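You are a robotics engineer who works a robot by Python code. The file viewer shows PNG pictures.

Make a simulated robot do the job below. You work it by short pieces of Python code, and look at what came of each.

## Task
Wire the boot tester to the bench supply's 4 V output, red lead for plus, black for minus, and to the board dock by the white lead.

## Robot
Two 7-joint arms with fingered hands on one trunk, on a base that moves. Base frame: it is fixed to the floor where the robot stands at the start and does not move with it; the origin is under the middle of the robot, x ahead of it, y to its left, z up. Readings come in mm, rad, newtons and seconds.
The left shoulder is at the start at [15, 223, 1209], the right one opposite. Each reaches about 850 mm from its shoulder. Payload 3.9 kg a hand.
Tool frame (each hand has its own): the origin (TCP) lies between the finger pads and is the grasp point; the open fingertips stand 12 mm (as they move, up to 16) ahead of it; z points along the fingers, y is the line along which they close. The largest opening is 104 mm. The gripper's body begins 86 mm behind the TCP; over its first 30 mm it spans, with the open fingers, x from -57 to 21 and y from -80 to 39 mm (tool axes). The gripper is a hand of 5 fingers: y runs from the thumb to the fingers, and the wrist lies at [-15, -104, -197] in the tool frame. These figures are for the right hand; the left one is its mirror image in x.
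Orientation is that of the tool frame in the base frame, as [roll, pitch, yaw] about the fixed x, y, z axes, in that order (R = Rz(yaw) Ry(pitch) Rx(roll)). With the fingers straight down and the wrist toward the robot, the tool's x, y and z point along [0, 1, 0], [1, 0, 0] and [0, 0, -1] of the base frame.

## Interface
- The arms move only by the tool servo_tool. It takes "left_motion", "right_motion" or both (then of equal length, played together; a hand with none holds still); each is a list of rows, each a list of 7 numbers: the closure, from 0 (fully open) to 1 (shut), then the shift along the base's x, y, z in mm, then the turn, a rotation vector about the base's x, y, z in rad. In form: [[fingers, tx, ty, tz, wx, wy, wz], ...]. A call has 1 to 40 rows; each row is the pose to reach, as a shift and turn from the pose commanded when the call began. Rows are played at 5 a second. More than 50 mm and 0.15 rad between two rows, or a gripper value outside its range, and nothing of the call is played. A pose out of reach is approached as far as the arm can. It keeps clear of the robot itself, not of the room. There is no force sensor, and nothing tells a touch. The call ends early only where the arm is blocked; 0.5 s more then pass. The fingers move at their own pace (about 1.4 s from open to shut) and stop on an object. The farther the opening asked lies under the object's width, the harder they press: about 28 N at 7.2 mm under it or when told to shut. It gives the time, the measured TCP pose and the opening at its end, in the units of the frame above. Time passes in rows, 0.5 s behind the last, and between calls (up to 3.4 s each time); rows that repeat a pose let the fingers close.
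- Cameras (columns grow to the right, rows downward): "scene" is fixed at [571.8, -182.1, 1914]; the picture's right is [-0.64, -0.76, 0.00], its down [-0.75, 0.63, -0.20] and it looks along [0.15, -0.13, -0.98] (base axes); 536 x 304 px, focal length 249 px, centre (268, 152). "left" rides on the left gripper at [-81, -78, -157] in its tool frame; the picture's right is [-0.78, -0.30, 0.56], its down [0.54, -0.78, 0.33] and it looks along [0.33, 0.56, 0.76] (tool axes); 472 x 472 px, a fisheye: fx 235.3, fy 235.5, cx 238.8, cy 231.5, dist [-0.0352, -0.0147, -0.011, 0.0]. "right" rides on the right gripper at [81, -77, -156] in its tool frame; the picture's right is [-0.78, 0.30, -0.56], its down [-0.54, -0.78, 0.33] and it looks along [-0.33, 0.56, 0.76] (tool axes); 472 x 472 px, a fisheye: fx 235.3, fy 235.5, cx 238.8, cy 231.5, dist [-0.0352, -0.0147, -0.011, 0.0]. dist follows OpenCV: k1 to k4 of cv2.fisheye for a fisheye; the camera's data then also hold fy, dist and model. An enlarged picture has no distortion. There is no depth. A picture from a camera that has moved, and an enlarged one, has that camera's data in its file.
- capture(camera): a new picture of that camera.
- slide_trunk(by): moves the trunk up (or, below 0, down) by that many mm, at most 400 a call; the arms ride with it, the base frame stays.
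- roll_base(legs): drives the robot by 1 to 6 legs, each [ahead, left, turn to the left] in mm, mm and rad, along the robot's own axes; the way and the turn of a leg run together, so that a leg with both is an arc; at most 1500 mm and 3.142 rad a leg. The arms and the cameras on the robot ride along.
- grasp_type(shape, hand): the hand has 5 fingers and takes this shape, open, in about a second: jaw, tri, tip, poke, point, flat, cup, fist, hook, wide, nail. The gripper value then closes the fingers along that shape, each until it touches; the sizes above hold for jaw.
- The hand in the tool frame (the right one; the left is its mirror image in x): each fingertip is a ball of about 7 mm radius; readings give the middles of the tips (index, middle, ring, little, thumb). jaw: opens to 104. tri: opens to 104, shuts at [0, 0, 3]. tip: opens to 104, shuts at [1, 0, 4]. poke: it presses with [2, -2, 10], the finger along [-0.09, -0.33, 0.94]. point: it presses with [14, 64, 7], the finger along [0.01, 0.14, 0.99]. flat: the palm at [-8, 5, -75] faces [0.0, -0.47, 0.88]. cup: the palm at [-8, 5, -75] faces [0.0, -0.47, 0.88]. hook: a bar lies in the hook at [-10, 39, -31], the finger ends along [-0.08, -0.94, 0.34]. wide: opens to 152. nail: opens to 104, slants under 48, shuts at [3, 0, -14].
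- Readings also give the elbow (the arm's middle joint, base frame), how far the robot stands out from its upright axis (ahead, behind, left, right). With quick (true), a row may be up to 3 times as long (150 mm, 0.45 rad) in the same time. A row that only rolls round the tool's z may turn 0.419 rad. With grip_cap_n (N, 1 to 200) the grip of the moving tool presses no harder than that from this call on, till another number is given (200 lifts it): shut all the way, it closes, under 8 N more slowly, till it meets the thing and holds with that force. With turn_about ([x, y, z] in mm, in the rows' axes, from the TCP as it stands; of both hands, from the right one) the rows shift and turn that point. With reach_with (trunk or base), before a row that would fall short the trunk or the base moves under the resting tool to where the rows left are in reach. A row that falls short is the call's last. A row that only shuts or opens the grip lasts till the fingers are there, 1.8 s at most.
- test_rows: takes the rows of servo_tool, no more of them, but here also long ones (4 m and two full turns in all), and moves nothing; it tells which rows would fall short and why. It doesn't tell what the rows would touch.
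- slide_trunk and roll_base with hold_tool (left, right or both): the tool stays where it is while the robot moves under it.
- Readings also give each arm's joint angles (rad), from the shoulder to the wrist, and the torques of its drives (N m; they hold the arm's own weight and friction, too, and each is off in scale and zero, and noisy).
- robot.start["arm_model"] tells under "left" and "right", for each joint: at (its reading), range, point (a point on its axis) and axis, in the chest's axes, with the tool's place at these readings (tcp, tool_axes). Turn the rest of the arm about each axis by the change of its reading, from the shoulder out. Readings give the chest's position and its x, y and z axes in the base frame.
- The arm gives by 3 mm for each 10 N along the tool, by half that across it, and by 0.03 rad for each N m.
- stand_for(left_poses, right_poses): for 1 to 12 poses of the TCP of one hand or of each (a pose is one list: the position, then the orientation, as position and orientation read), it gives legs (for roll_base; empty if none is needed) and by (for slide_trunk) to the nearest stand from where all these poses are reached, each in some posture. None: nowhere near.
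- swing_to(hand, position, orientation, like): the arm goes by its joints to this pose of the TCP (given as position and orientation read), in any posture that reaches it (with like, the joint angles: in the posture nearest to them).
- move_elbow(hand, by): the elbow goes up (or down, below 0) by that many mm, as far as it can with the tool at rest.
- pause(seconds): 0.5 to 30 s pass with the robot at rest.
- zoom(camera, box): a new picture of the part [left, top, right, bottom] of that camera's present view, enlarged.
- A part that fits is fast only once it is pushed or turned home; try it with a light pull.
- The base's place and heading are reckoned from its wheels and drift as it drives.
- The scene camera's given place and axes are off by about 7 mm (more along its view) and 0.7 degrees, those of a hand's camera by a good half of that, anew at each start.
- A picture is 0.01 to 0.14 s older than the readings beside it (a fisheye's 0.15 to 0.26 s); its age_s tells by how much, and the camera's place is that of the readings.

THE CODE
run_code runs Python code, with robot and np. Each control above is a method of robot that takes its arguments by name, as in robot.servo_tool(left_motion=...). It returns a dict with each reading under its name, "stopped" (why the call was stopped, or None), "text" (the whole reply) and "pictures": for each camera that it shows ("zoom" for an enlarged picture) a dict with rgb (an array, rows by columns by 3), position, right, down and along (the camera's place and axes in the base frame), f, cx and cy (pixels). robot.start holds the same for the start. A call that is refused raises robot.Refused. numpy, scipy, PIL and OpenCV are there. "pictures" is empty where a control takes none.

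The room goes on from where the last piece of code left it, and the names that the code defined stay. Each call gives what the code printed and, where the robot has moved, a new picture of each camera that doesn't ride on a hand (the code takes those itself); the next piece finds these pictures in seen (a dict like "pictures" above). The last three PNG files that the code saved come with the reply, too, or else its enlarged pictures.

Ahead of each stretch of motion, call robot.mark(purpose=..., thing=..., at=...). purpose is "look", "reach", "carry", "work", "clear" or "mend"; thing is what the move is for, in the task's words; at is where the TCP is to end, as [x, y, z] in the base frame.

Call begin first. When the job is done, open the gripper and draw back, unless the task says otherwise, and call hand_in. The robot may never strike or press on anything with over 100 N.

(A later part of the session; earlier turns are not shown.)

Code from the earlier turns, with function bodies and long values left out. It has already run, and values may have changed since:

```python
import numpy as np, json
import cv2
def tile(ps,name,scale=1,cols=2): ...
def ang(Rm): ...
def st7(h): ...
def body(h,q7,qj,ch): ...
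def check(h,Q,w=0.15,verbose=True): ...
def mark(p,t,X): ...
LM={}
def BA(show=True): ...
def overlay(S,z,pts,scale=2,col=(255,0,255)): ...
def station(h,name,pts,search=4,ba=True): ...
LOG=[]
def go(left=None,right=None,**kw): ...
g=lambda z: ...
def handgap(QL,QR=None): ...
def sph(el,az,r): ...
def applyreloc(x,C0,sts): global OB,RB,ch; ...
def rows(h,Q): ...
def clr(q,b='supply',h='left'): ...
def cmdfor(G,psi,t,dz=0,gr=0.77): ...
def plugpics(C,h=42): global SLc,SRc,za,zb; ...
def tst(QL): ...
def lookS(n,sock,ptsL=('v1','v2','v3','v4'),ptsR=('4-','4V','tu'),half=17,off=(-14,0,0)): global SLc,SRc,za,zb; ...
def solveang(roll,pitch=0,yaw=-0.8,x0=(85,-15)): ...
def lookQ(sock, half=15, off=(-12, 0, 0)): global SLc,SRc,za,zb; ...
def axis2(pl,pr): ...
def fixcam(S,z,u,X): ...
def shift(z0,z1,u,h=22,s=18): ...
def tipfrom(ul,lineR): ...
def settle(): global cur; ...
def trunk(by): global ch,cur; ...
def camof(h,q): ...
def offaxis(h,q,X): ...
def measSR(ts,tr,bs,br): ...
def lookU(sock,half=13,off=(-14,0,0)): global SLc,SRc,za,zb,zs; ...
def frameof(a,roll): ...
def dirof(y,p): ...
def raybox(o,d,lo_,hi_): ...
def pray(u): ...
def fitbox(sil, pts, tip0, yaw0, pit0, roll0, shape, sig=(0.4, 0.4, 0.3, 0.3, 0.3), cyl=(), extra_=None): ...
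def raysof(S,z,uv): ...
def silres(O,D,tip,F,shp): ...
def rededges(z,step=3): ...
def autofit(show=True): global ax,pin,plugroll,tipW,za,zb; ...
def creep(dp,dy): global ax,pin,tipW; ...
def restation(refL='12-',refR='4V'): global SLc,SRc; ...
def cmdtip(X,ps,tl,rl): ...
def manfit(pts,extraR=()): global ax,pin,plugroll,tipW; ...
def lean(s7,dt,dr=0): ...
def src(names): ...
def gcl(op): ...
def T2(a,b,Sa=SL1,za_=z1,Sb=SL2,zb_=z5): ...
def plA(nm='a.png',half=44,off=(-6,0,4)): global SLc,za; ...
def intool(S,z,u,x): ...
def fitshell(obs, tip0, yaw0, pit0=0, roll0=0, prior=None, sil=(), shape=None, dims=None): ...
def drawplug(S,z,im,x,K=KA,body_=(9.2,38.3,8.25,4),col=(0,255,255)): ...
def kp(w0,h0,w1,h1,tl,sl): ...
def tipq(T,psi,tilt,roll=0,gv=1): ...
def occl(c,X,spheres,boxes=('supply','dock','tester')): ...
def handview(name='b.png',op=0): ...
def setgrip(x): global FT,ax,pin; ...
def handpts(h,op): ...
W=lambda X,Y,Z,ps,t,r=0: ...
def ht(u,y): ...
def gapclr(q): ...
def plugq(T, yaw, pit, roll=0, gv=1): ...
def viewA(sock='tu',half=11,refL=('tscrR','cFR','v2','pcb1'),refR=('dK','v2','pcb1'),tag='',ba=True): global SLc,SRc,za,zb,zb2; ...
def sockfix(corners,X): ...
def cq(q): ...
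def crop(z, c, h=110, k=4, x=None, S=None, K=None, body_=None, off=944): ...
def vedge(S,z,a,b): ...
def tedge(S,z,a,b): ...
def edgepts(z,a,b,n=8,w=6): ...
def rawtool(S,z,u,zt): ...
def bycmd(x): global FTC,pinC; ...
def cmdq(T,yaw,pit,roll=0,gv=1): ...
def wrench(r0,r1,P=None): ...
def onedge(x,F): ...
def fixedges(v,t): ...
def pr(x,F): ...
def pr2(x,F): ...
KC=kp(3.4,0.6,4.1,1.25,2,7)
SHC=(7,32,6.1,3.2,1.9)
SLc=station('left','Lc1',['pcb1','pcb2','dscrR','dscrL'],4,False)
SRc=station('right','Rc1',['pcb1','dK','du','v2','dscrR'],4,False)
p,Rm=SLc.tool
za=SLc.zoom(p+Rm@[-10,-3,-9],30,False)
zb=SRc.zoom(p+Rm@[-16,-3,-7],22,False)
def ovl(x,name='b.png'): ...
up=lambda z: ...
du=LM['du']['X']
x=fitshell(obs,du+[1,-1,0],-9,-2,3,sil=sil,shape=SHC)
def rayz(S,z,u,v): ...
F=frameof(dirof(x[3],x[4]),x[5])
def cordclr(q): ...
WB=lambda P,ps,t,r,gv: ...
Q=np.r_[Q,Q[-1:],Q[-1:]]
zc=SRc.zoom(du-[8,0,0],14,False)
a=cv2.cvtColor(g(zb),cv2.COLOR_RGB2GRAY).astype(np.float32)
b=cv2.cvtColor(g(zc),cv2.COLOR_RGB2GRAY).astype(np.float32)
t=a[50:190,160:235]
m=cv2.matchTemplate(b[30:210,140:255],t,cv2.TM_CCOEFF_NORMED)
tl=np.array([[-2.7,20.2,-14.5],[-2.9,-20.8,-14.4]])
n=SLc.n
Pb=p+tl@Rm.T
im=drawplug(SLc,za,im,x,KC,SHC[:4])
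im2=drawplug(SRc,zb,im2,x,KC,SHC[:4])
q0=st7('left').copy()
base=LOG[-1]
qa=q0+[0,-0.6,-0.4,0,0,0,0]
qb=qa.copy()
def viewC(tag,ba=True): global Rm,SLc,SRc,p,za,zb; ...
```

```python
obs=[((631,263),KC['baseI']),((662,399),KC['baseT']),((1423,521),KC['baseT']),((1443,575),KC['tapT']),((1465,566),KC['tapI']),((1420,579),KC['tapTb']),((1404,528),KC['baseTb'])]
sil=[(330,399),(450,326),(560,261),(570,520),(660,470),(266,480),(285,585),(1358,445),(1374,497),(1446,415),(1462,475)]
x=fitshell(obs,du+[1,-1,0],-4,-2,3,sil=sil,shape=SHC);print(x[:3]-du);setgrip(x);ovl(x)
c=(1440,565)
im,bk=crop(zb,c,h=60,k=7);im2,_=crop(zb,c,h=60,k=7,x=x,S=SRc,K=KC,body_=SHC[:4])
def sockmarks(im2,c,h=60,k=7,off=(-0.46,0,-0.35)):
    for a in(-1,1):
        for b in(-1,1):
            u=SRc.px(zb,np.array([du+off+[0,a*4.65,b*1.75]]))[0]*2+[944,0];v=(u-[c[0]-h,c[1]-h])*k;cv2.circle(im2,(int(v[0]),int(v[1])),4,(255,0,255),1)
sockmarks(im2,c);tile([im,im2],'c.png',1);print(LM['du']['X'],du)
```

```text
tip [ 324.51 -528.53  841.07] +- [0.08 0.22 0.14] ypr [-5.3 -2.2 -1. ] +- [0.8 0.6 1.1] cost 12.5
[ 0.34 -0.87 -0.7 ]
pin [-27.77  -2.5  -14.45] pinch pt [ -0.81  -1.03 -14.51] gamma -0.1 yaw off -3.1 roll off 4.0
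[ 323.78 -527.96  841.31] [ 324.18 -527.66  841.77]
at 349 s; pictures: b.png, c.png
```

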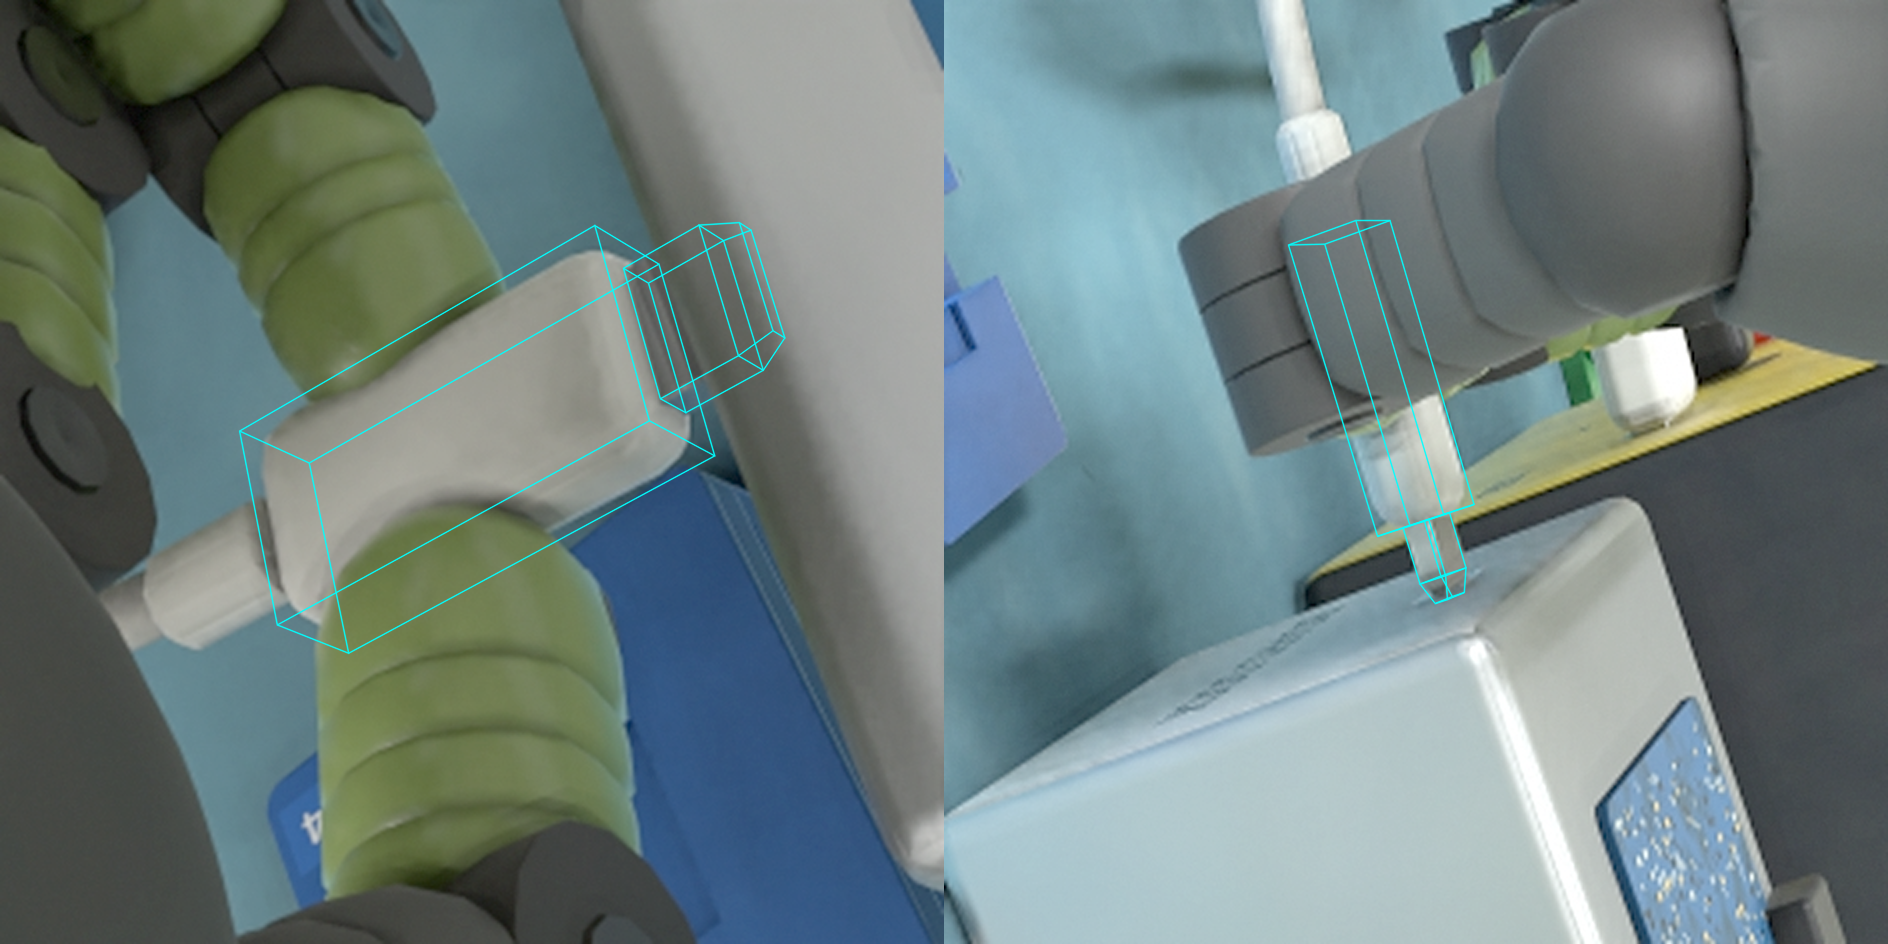

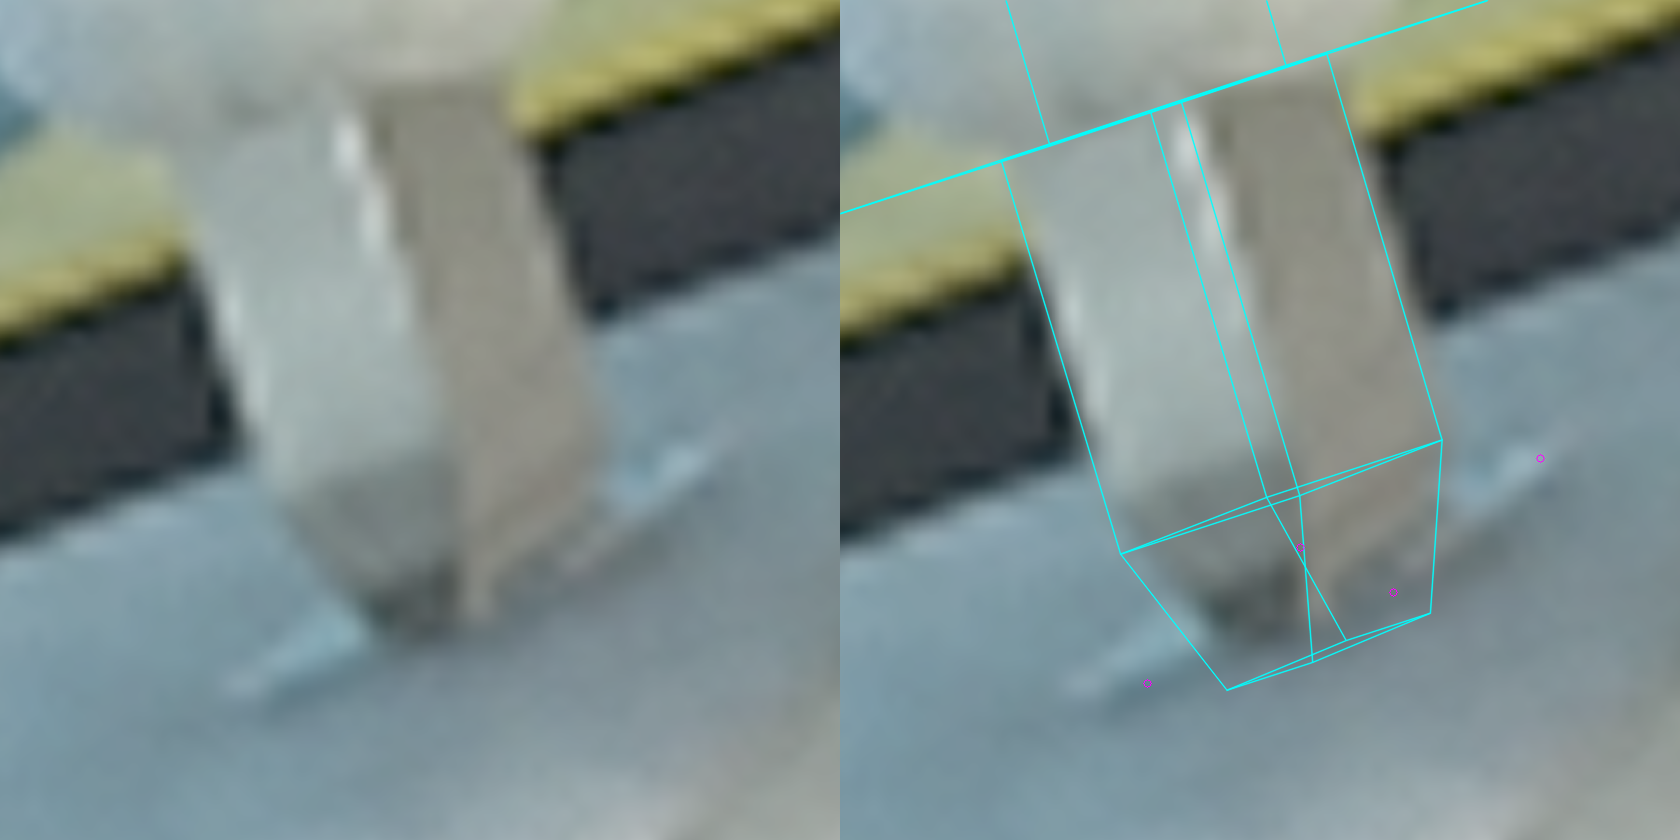

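```python
bycmd(x);T=x[:3].copy();base=LOG[-1]
Q=np.array([cmdq(T+[0,0.15,0],-4.2,-1.8,-0.8),cmdq(T+[0.1,0.35,0],-2.3,-1.0,-0.4),cmdq(T+[0.5,0.5,0],-1.0,-0.4,0),cmdq(T+[1.4,0.5,0],-0.8,-0.2,0),cmdq(T+[2.7,0.5,0],-0.8,-0.2,0),cmdq(T+[4,0.5,0],-0.8,-0.2,0)]+[cmdq(T+[4.8,0.45,0],-0.8,-0.2,0)]*3)
print(Q[-1].round(1),clr(Q[-1]),clr(Q[-1],'dock'),cordclr(Q[-1]));handgap(Q)
mark('work','push the white USB-C plug into the board dock',Q[-1])
rr=go(left=Q,grip_cap_n=20);print(wrench(base,LOG[-1]))
viewC('c9')
```

```text
[ 301.3 -525.8  826.4   92.1   -0.    -3.9    1. ]  23 rPIP    10 tIP       7 rDIP
handgap (62, 'cam', 'lPIP', 8)
left at [ 297.87 -525.59  826.5 ] ang [92.18  0.23 -3.93] err [-3.4   0.24  0.08] open 7.5 q [ 1.12 -0.14 -1.65  0.68  0.8  -1.76  2.42] elb [  70. -459. 1124.]
right at [ 399.25 -701.48  858.6 ] ang [110.15 -30.07 -15.07] err [-0.75 -1.48 -1.4 ] open 103.9 q [ 0.75  0.25 -0.35  0.8  -1.69  1.25  1.07] elb [  72. -916. 1047.]
t 351.3 stopped None chest [-232.16 -655.22 1266.8 ] tipsL [[-3.8, 9.6, -13.5], [-1.8, -11.9, -15.9]]
tau [24.26, -0.78, 2.87, -0.31, -1.54, 0.03, 0.06]
(array([-6.3,  1. , -2. ]), array([-0.26, -0.22, -0.35,  0.18, -0.03, -0.  , -0.09]))
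Lc9 matched ['pcb1', 'pcb2', 'dscrR']
Rc9 matched ['pcb1', 'pcb2']
n [ 1.23 -0.72 -0.35  0.54  1.05 -0.03] [-0.16  0.12  0.04 -0.21 -0.26 -0.06]
at 351 s; pictures: scene, a.png
```

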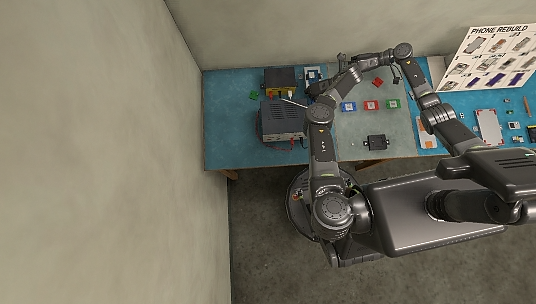

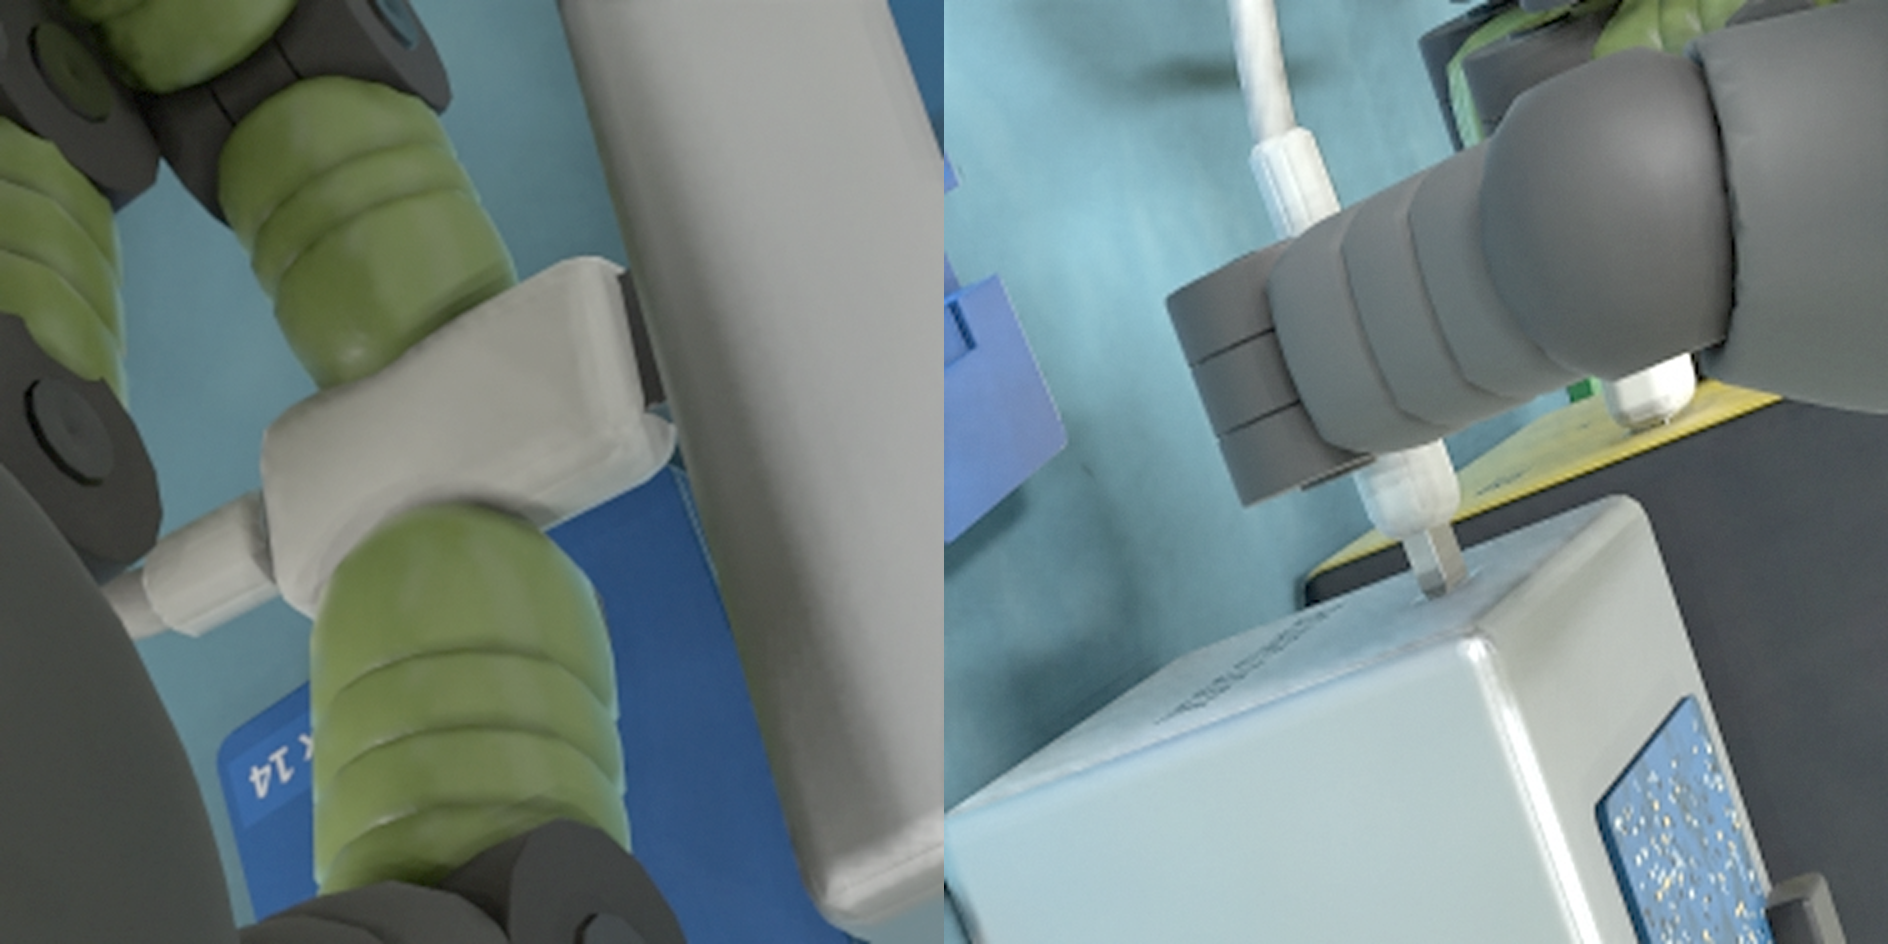

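```python
obs=[((618,276),KC['baseI']),((646,406),KC['baseT']),((1422,532),KC['baseT']),((1444,584),KC['tapT']),((1467,572),KC['tapI']),((1422,588),KC['tapTb']),((1402,542),KC['baseTb'])]
sil=[(335,388),(450,322),(550,266),(560,520),(645,478),(263,470),(280,580),(1356,480),(1370,520),(1444,445),(1458,485)]
x=fitshell(obs,du+[1,-1,0],-1,0,0,sil=sil,shape=SHC);print(x[:3]-du,LM['du']['X']);setgrip(x);ovl(x)
c=(1440,565)
zs=[SRc.zoom(du-[10,0,0],15,False) for i in range(6)];zb=dict(zb);zb['rgb']=np.mean([np.asarray(z['rgb'],float) for z in zs],0)
im,bk=crop(zb,c,h=60,k=7);im2,_=crop(zb,c,h=60,k=7,x=x,S=SRc,K=KC,body_=SHC[:4])
sockmarks(im2,c,off=(-0.56,0,-0.8));tile([im,im2],'c.png',1)
```

```text
tip [ 325.17 -528.47  841.08] +- [0.08 0.21 0.13] ypr [-3.5  1.7  0.3] +- [0.7 0.6 1. ] cost 7.2
[ 1.   -0.81 -0.69] [ 323.71 -528.    841.35]
pin [-27.12  -2.91 -14.92] pinch pt [ -0.26  -0.33 -13.83] gamma 2.3 yaw off -5.5 roll off 3.6
at 351 s; pictures: b.png, c.png
```

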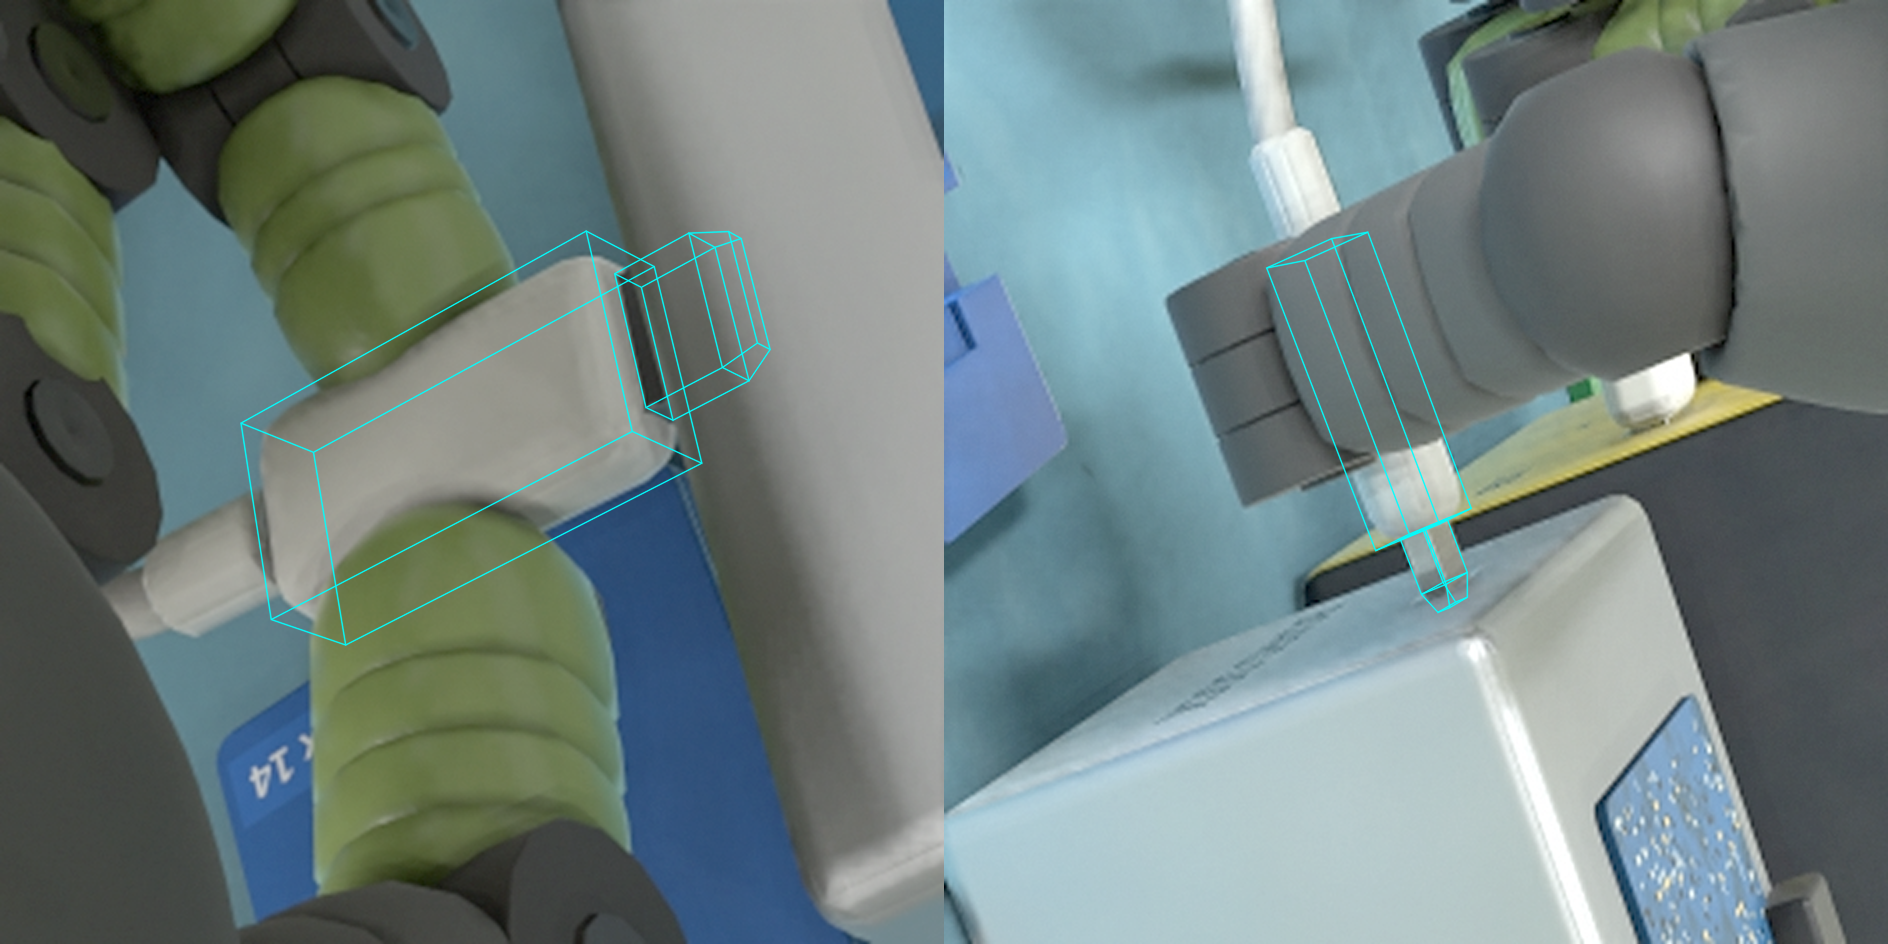

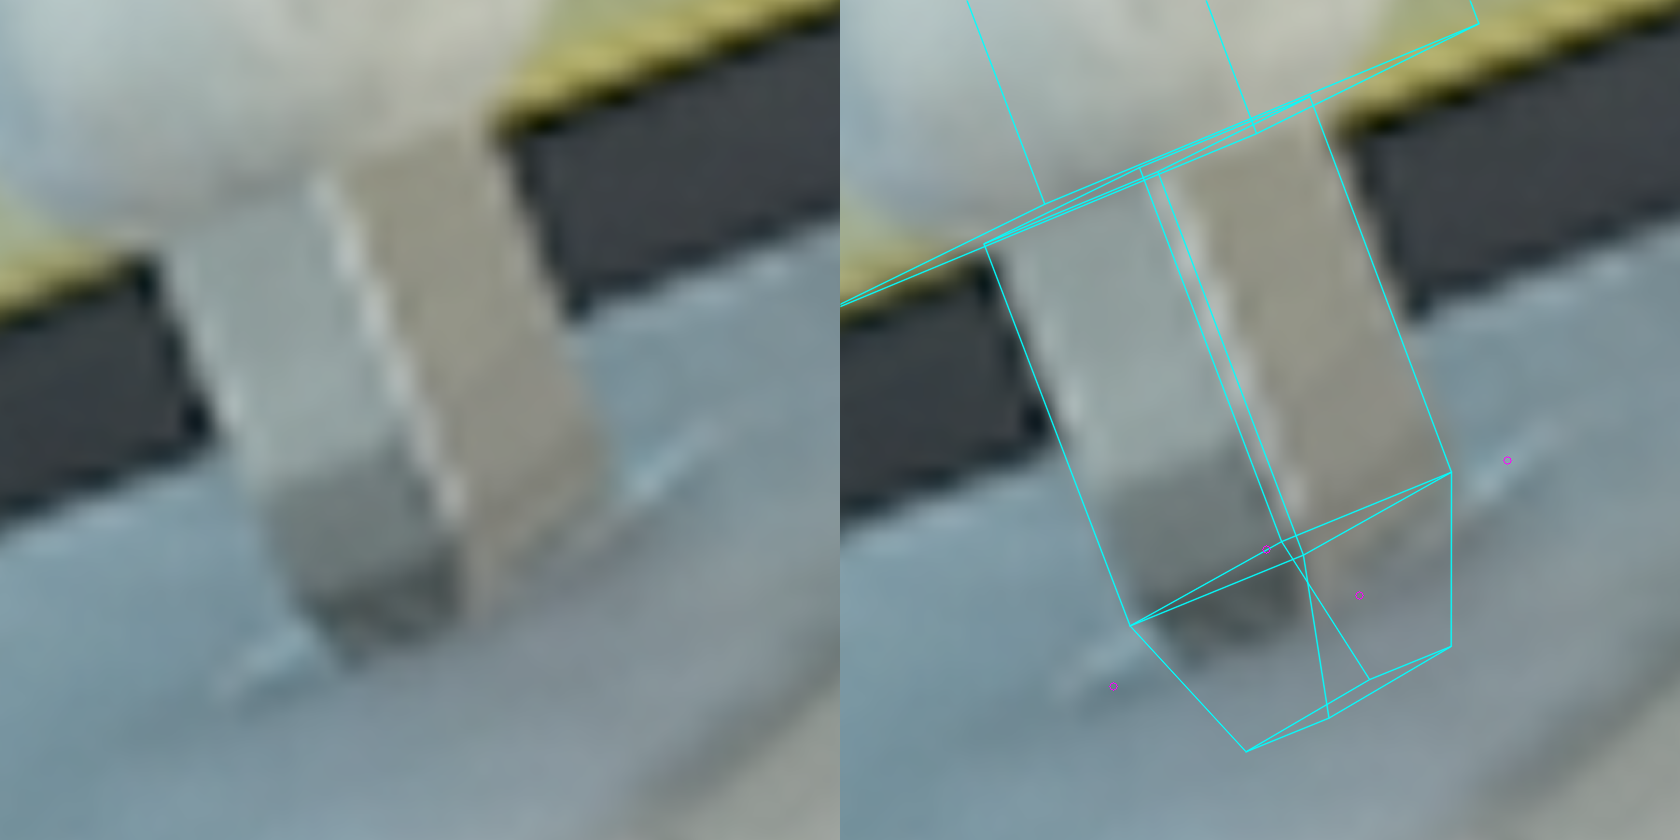

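```python
bycmd(x);T=x[:3].copy()
Q=np.array([cmdq(T+[0,0.1,0],-2.2,1.0,0.2),cmdq(T+[0.3,0.2,0],-0.6,0.2,0),cmdq(T+[0.9,0.3,0],0.4,-0.3,0),cmdq(T+[1.7,0.3,0],0.6,-0.3,0)]+[cmdq(T+[2.4,0.3,0],0.6,-0.3,0)]*3)
print(Q[-1].round(1),clr(Q[-1]),clr(Q[-1],'dock'),cordclr(Q[-1]));handgap(Q)
mark('work','push the white USB-C plug into the board dock',Q[-1])
rr=go(left=Q,grip_cap_n=25);print(wrench(base,LOG[-1]))
viewC('c10')
```

```text
[ 303.  -527.3  827.3   96.1    2.    -3.8    1. ]  27 rPIP     5 tIP       8 mDIP
handgap (60, 'wrist', 'palm', 6)
left at [ 300.14 -526.14  825.5 ] ang [96.08  1.84 -3.93] err [-2.89  1.15 -1.77] open 7.1 q [ 1.12 -0.23 -1.62  0.49  0.82 -1.75  2.37] elb [  69. -488. 1128.]
right at [ 399.11 -701.46  858.7 ] ang [110.15 -30.07 -15.07] err [-0.89 -1.46 -1.3 ] open 103.9 q [ 0.75  0.25 -0.35  0.79 -1.69  1.25  1.07] elb [  72. -918. 1048.]
t 353.0 stopped None chest [-232.66 -655.21 1266.8 ] tipsL [[-3.8, 9.6, -13.5], [-1.8, -10.5, -16.0]]
tau [25.07, -1.04, 1.97, -0.34, -1.82, 0.54, 0.17]
(array([-8.9,  0.8, -1.6]), array([-0.41, -0.79, -0.87,  0.12, -0.03, -0.  , -0.05]))
Lc10 matched ['pcb1', 'pcb2', 'dscrR']
Rc10 matched ['pcb1', 'pcb2']
n [ 0.23 -0.89 -0.52  0.69  0.41  0.2 ] [-0.18  0.1   0.03 -0.17 -0.29 -0.07]
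at 353 s; pictures: scene, a.png
```

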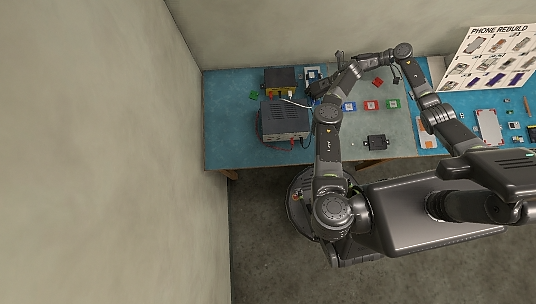

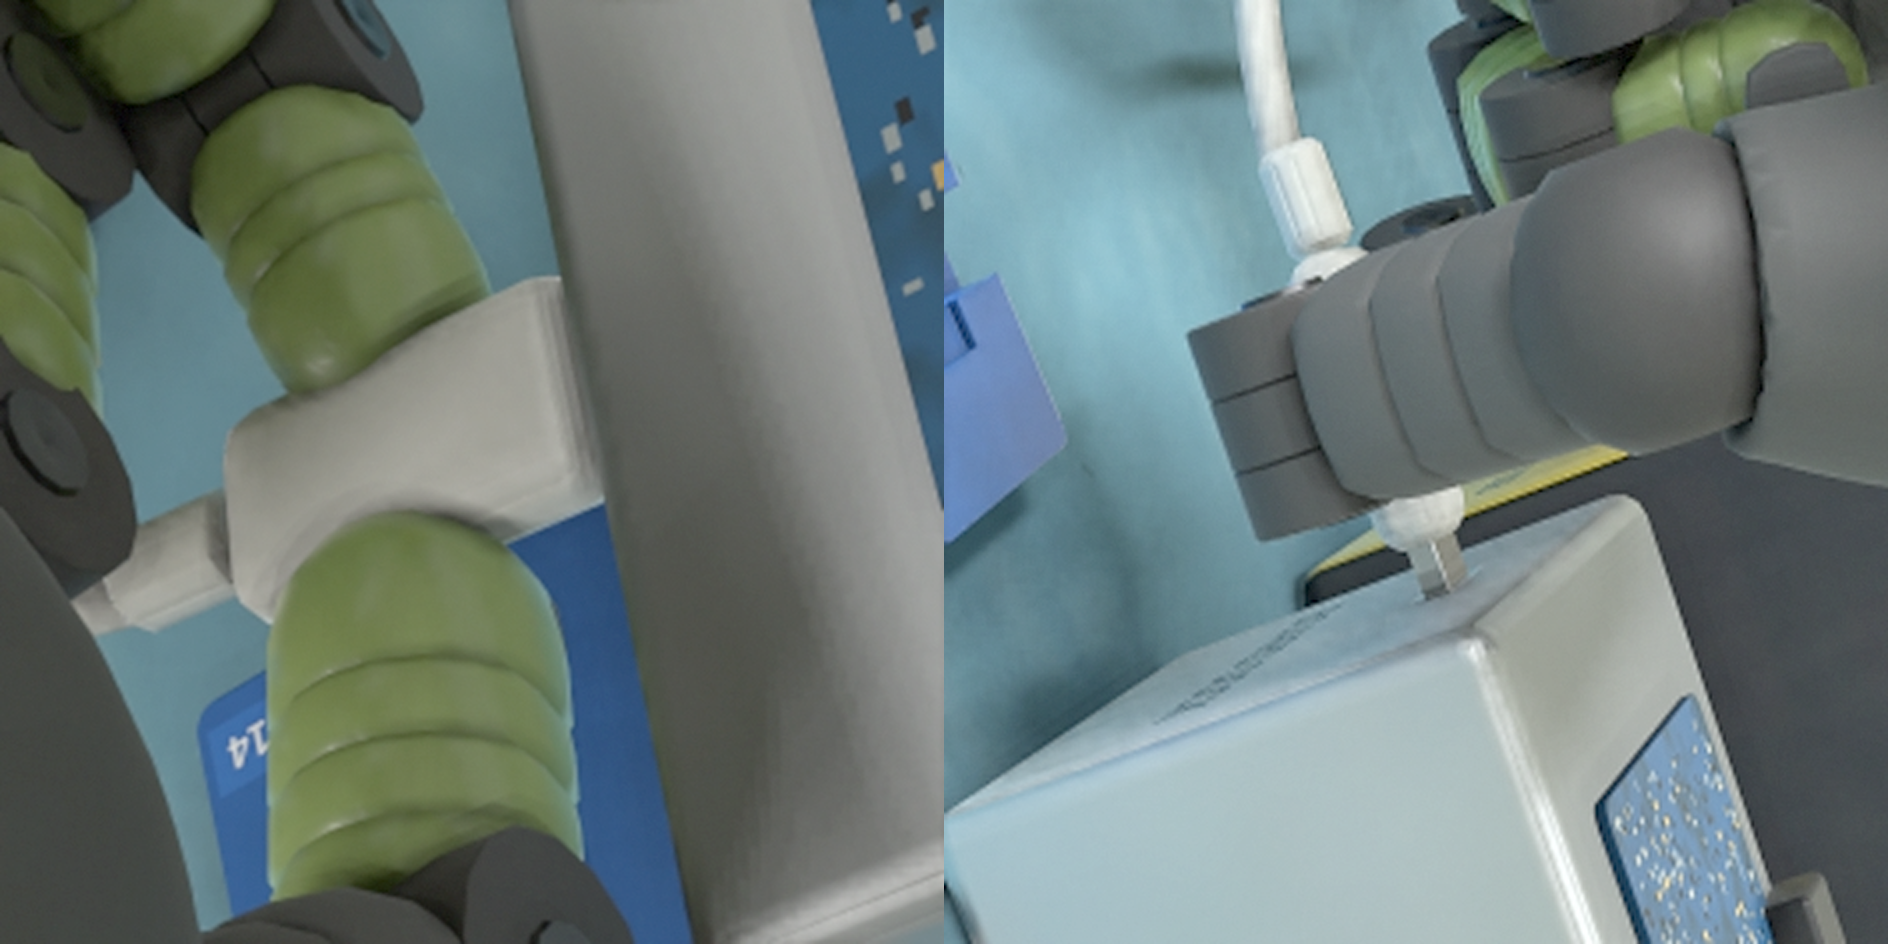

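```python
obs=[((1425,540),KC['baseT']),((1443,591),KC['tapT']),((1467,580),KC['tapI']),((1422,596),KC['tapTb']),((1406,550),KC['baseTb']),((1453,531),KC['baseI'])]
sil=[(300,395),(420,332),(510,285),(520,538),(595,501),(224,480),(240,585),(1372,515),(1462,500),(1294,272),(1340,247)]
x=fitshell(obs,du+[1.7,-1,0],-1,0,0,sil=sil,shape=SHC);print(x[:3]-du,LM['du']['X']);setgrip(x);ovl(x)
c=(1440,565)
zs=[SRc.zoom(du-[10,0,0],15,False) for i in range(3)];zb=dict(zb);zb['rgb']=np.mean([np.asarray(z['rgb'],float) for z in zs],0)
im,bk=crop(zb,c,h=60,k=7);im2,_=crop(zb,c,h=60,k=7,x=x,S=SRc,K=KC,body_=SHC[:4])
sockmarks(im2,c,off=(-0.56,0,-0.8));tile([im,im2],'c.png',1)
```

```text
tip [ 325.88 -528.34  840.99] +- [0.09 0.28 0.15] ypr [-2.5  1.5  0.8] +- [0.9 0.6 1.3] cost 17.2
[ 1.7  -0.68 -0.78] [ 323.67 -528.03  841.36]
pin [-24.84  -3.84 -16.59] pinch pt [  1.81   0.12 -14.75] gamma 3.9 yaw off -8.4 roll off 2.8
at 353 s; pictures: b.png, c.png
```

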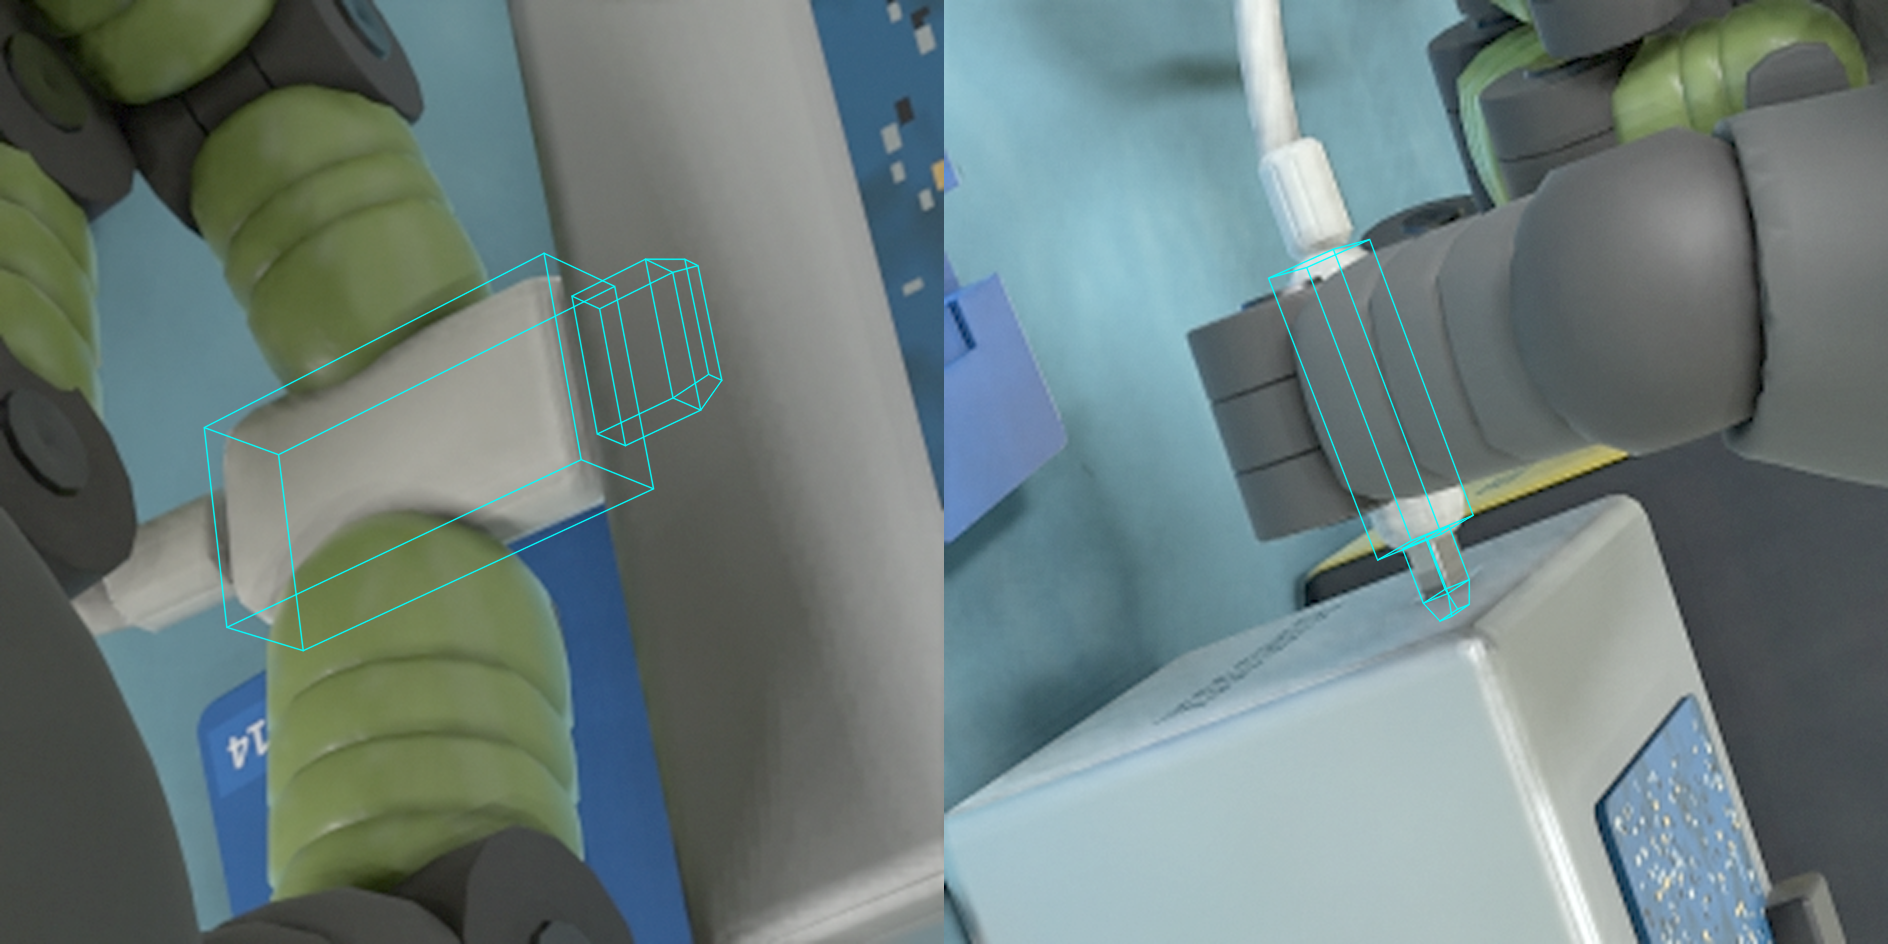

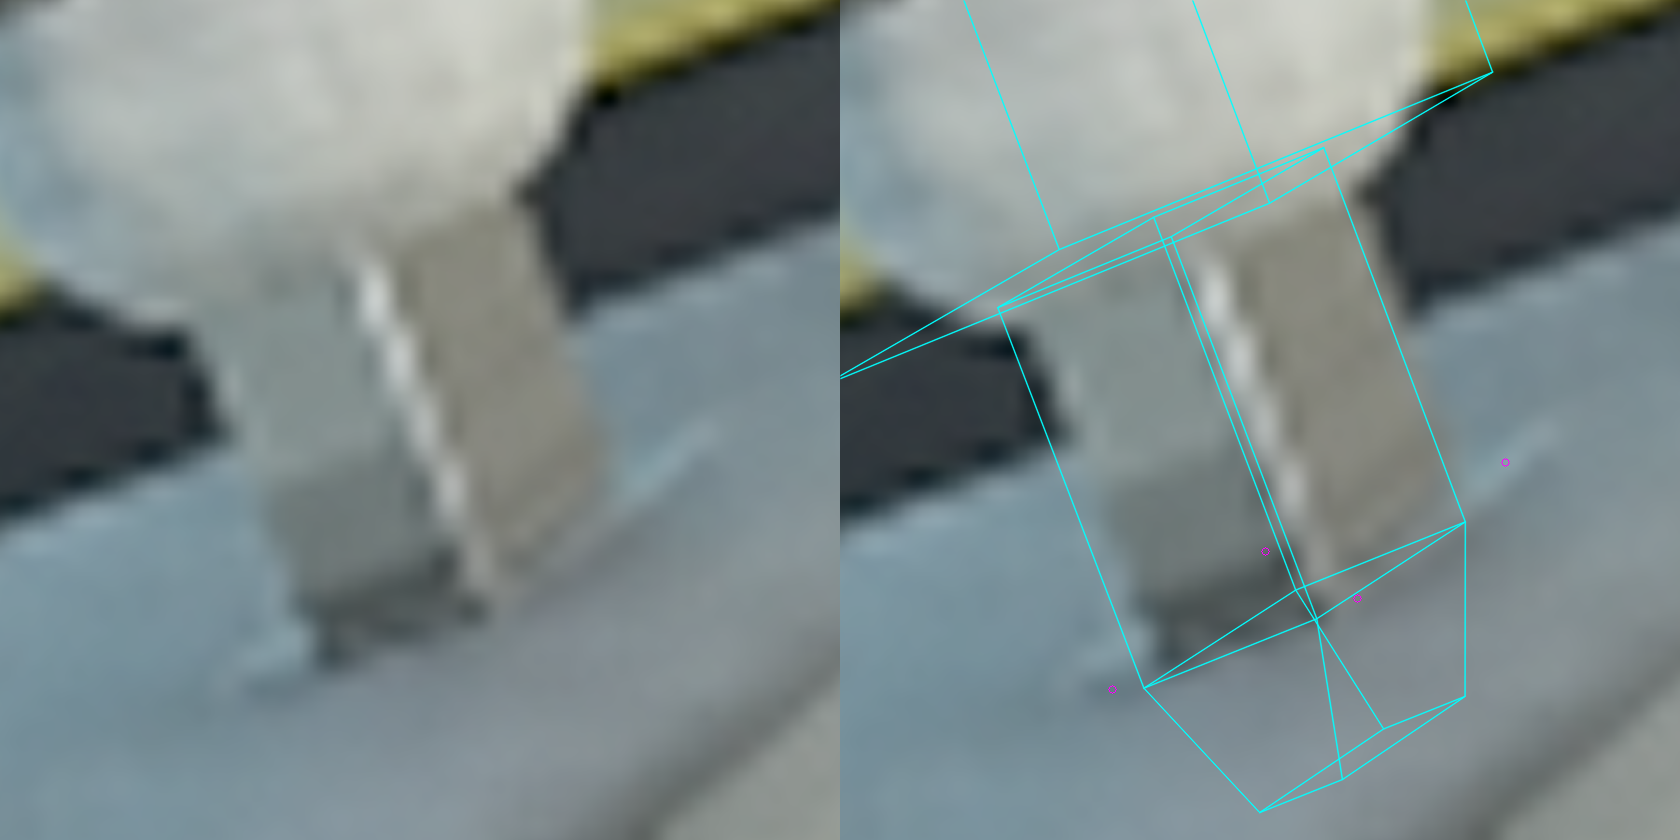

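```python
bycmd(x);T=x[:3].copy()
Q=np.array([cmdq(T+[0.8,0,0],-2.2,1.0,0.5),cmdq(T+[1.8,0,0],-1.8,0.6,0.3),cmdq(T+[2.9,0,0],-1.6,0.4,0.2)]+[cmdq(T+[4,-0.05,0],-1.5,0.4,0.2)]*3)
print(Q[-1].round(1),clr(Q[-1]),clr(Q[-1],'dock'),cordclr(Q[-1]));handgap(Q);print(check('left',Q))
mark('work','push the white USB-C plug into the board dock',Q[-1])
rr=go(left=Q,grip_cap_n=28);print(wrench(base,LOG[-1]))
viewC('c11')
```

```text
[ 306.8 -527.9  827.7   97.     3.2   -3.4    1. ]  30 rPIP     1 tIP      10 rDIP
handgap (57, 'wrist', 'palm', 5)
left 6 rows ikerr 0.0 q [ 1.1  -0.37 -1.43  0.2   0.64 -1.68  2.23] elbow [  61. -530. 1135.] {'table': (33, 'tIP', 0), 'supply': (28, 'rPIP', 0), 'tester': (49, 'iPIP', 5), 'dock': (1, 'tIP', 3), 'back': (51, 'cam', 3), 'blue': (26, 'tIP', 0)}
[ 1.1  -0.37 -1.43  0.2   0.64 -1.68  2.23]
left at [ 304.54 -526.87  826.5 ] ang [97.22  2.99 -3.7 ] err [-2.22  0.99 -1.21] open 7.0 q [ 1.12 -0.3  -1.61  0.33  0.83 -1.71  2.31] elb [  66. -510. 1134.]
right at [ 398.97 -701.43  858.8 ] ang [110.15 -30.07 -15.07] err [-1.03 -1.43 -1.2 ] open 103.9 q [ 0.75  0.25 -0.35  0.79 -1.69  1.25  1.06] elb [  71. -917. 1045.]
t 354.3 stopped None chest [-233.29 -656.55 1267.  ] tipsL [[-3.8, 9.6, -13.5], [-2.3, -11.4, -16.1]]
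tau [25.92, -1.86, 0.64, -0.76, -1.93, 0.77, 0.16]
(array([-10.1,   0.5,  -2. ]), array([-0.29, -1.89, -1.75, -0.39, -0.02,  0.01, -0.1 ]))
Lc11 matched ['pcb1', 'pcb2', 'dscrR']
Rc11 matched ['pcb1', 'pcb2']
n [ 0.53 -0.54 -0.2   0.4   0.45 -0.07] [-0.14  0.2   0.06 -0.35 -0.24 -0.05]
at 354 s; pictures: scene, a.png
```

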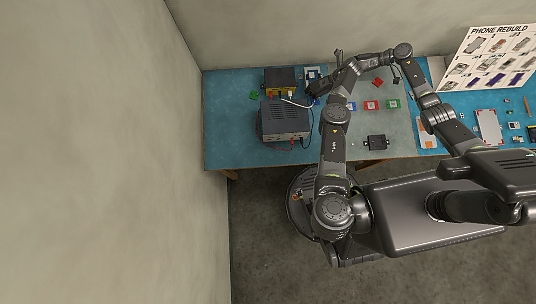

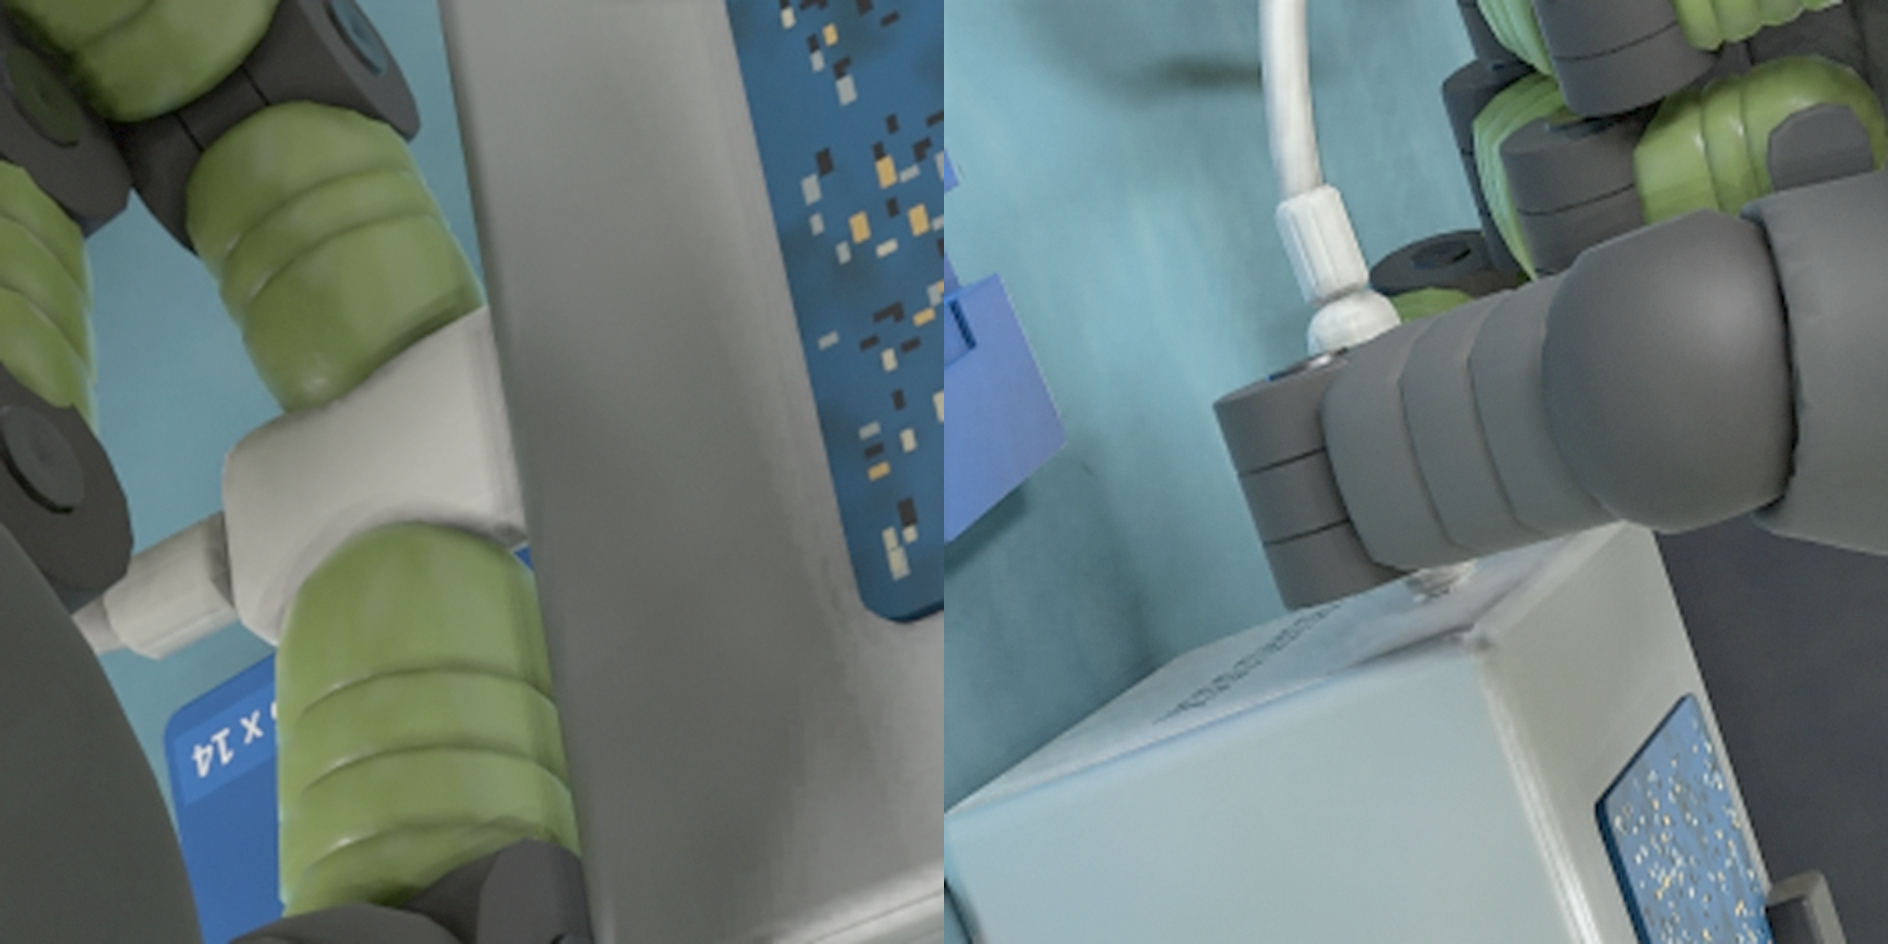

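```python
zs=[SRc.zoom(du-[10,0,0],15,False) for i in range(3)];zb=dict(zb);zb['rgb']=np.mean([np.asarray(z['rgb'],float) for z in zs],0)
x2=x.copy();x2[0]+=4.4
c=(1440,575)
im,bk=crop(zb,c,h=60,k=7);im2,_=crop(zb,c,h=60,k=7,x=x2,S=SRc,K=KC,body_=SHC[:4])
sockmarks(im2,c,off=(-0.56,0,-0.8));tile([im,im2],'c.png',1);ovl(x2)
qm=np.r_[p+SLc.n[:3],ang(Rm),0.93];Pp,rad,nm=body('left',qm,None,None)
for a,b,c_ in zip(Pp,rad,nm):
    if c_ in('itip','ttip','iPIP','iDIP','tIP','tMCP','iMCP'):print(c_,a.round(1),b)
```

```text
itip [ 307.5 -517.3  840.8] 7.0
ttip [ 310.3 -538.4  840.4] 7.0
iPIP [ 308.2 -492.1  858.3] 9.0
iDIP [ 307.  -503.5  844.6] 8.0
iMCP [ 314.3 -505.9  902.2] 12.0
tIP [ 313.5 -562.3  841.9] 10.0
tMCP [ 318.8 -567.8  873.3] 12.0
at 354 s; pictures: c.png, b.png
```

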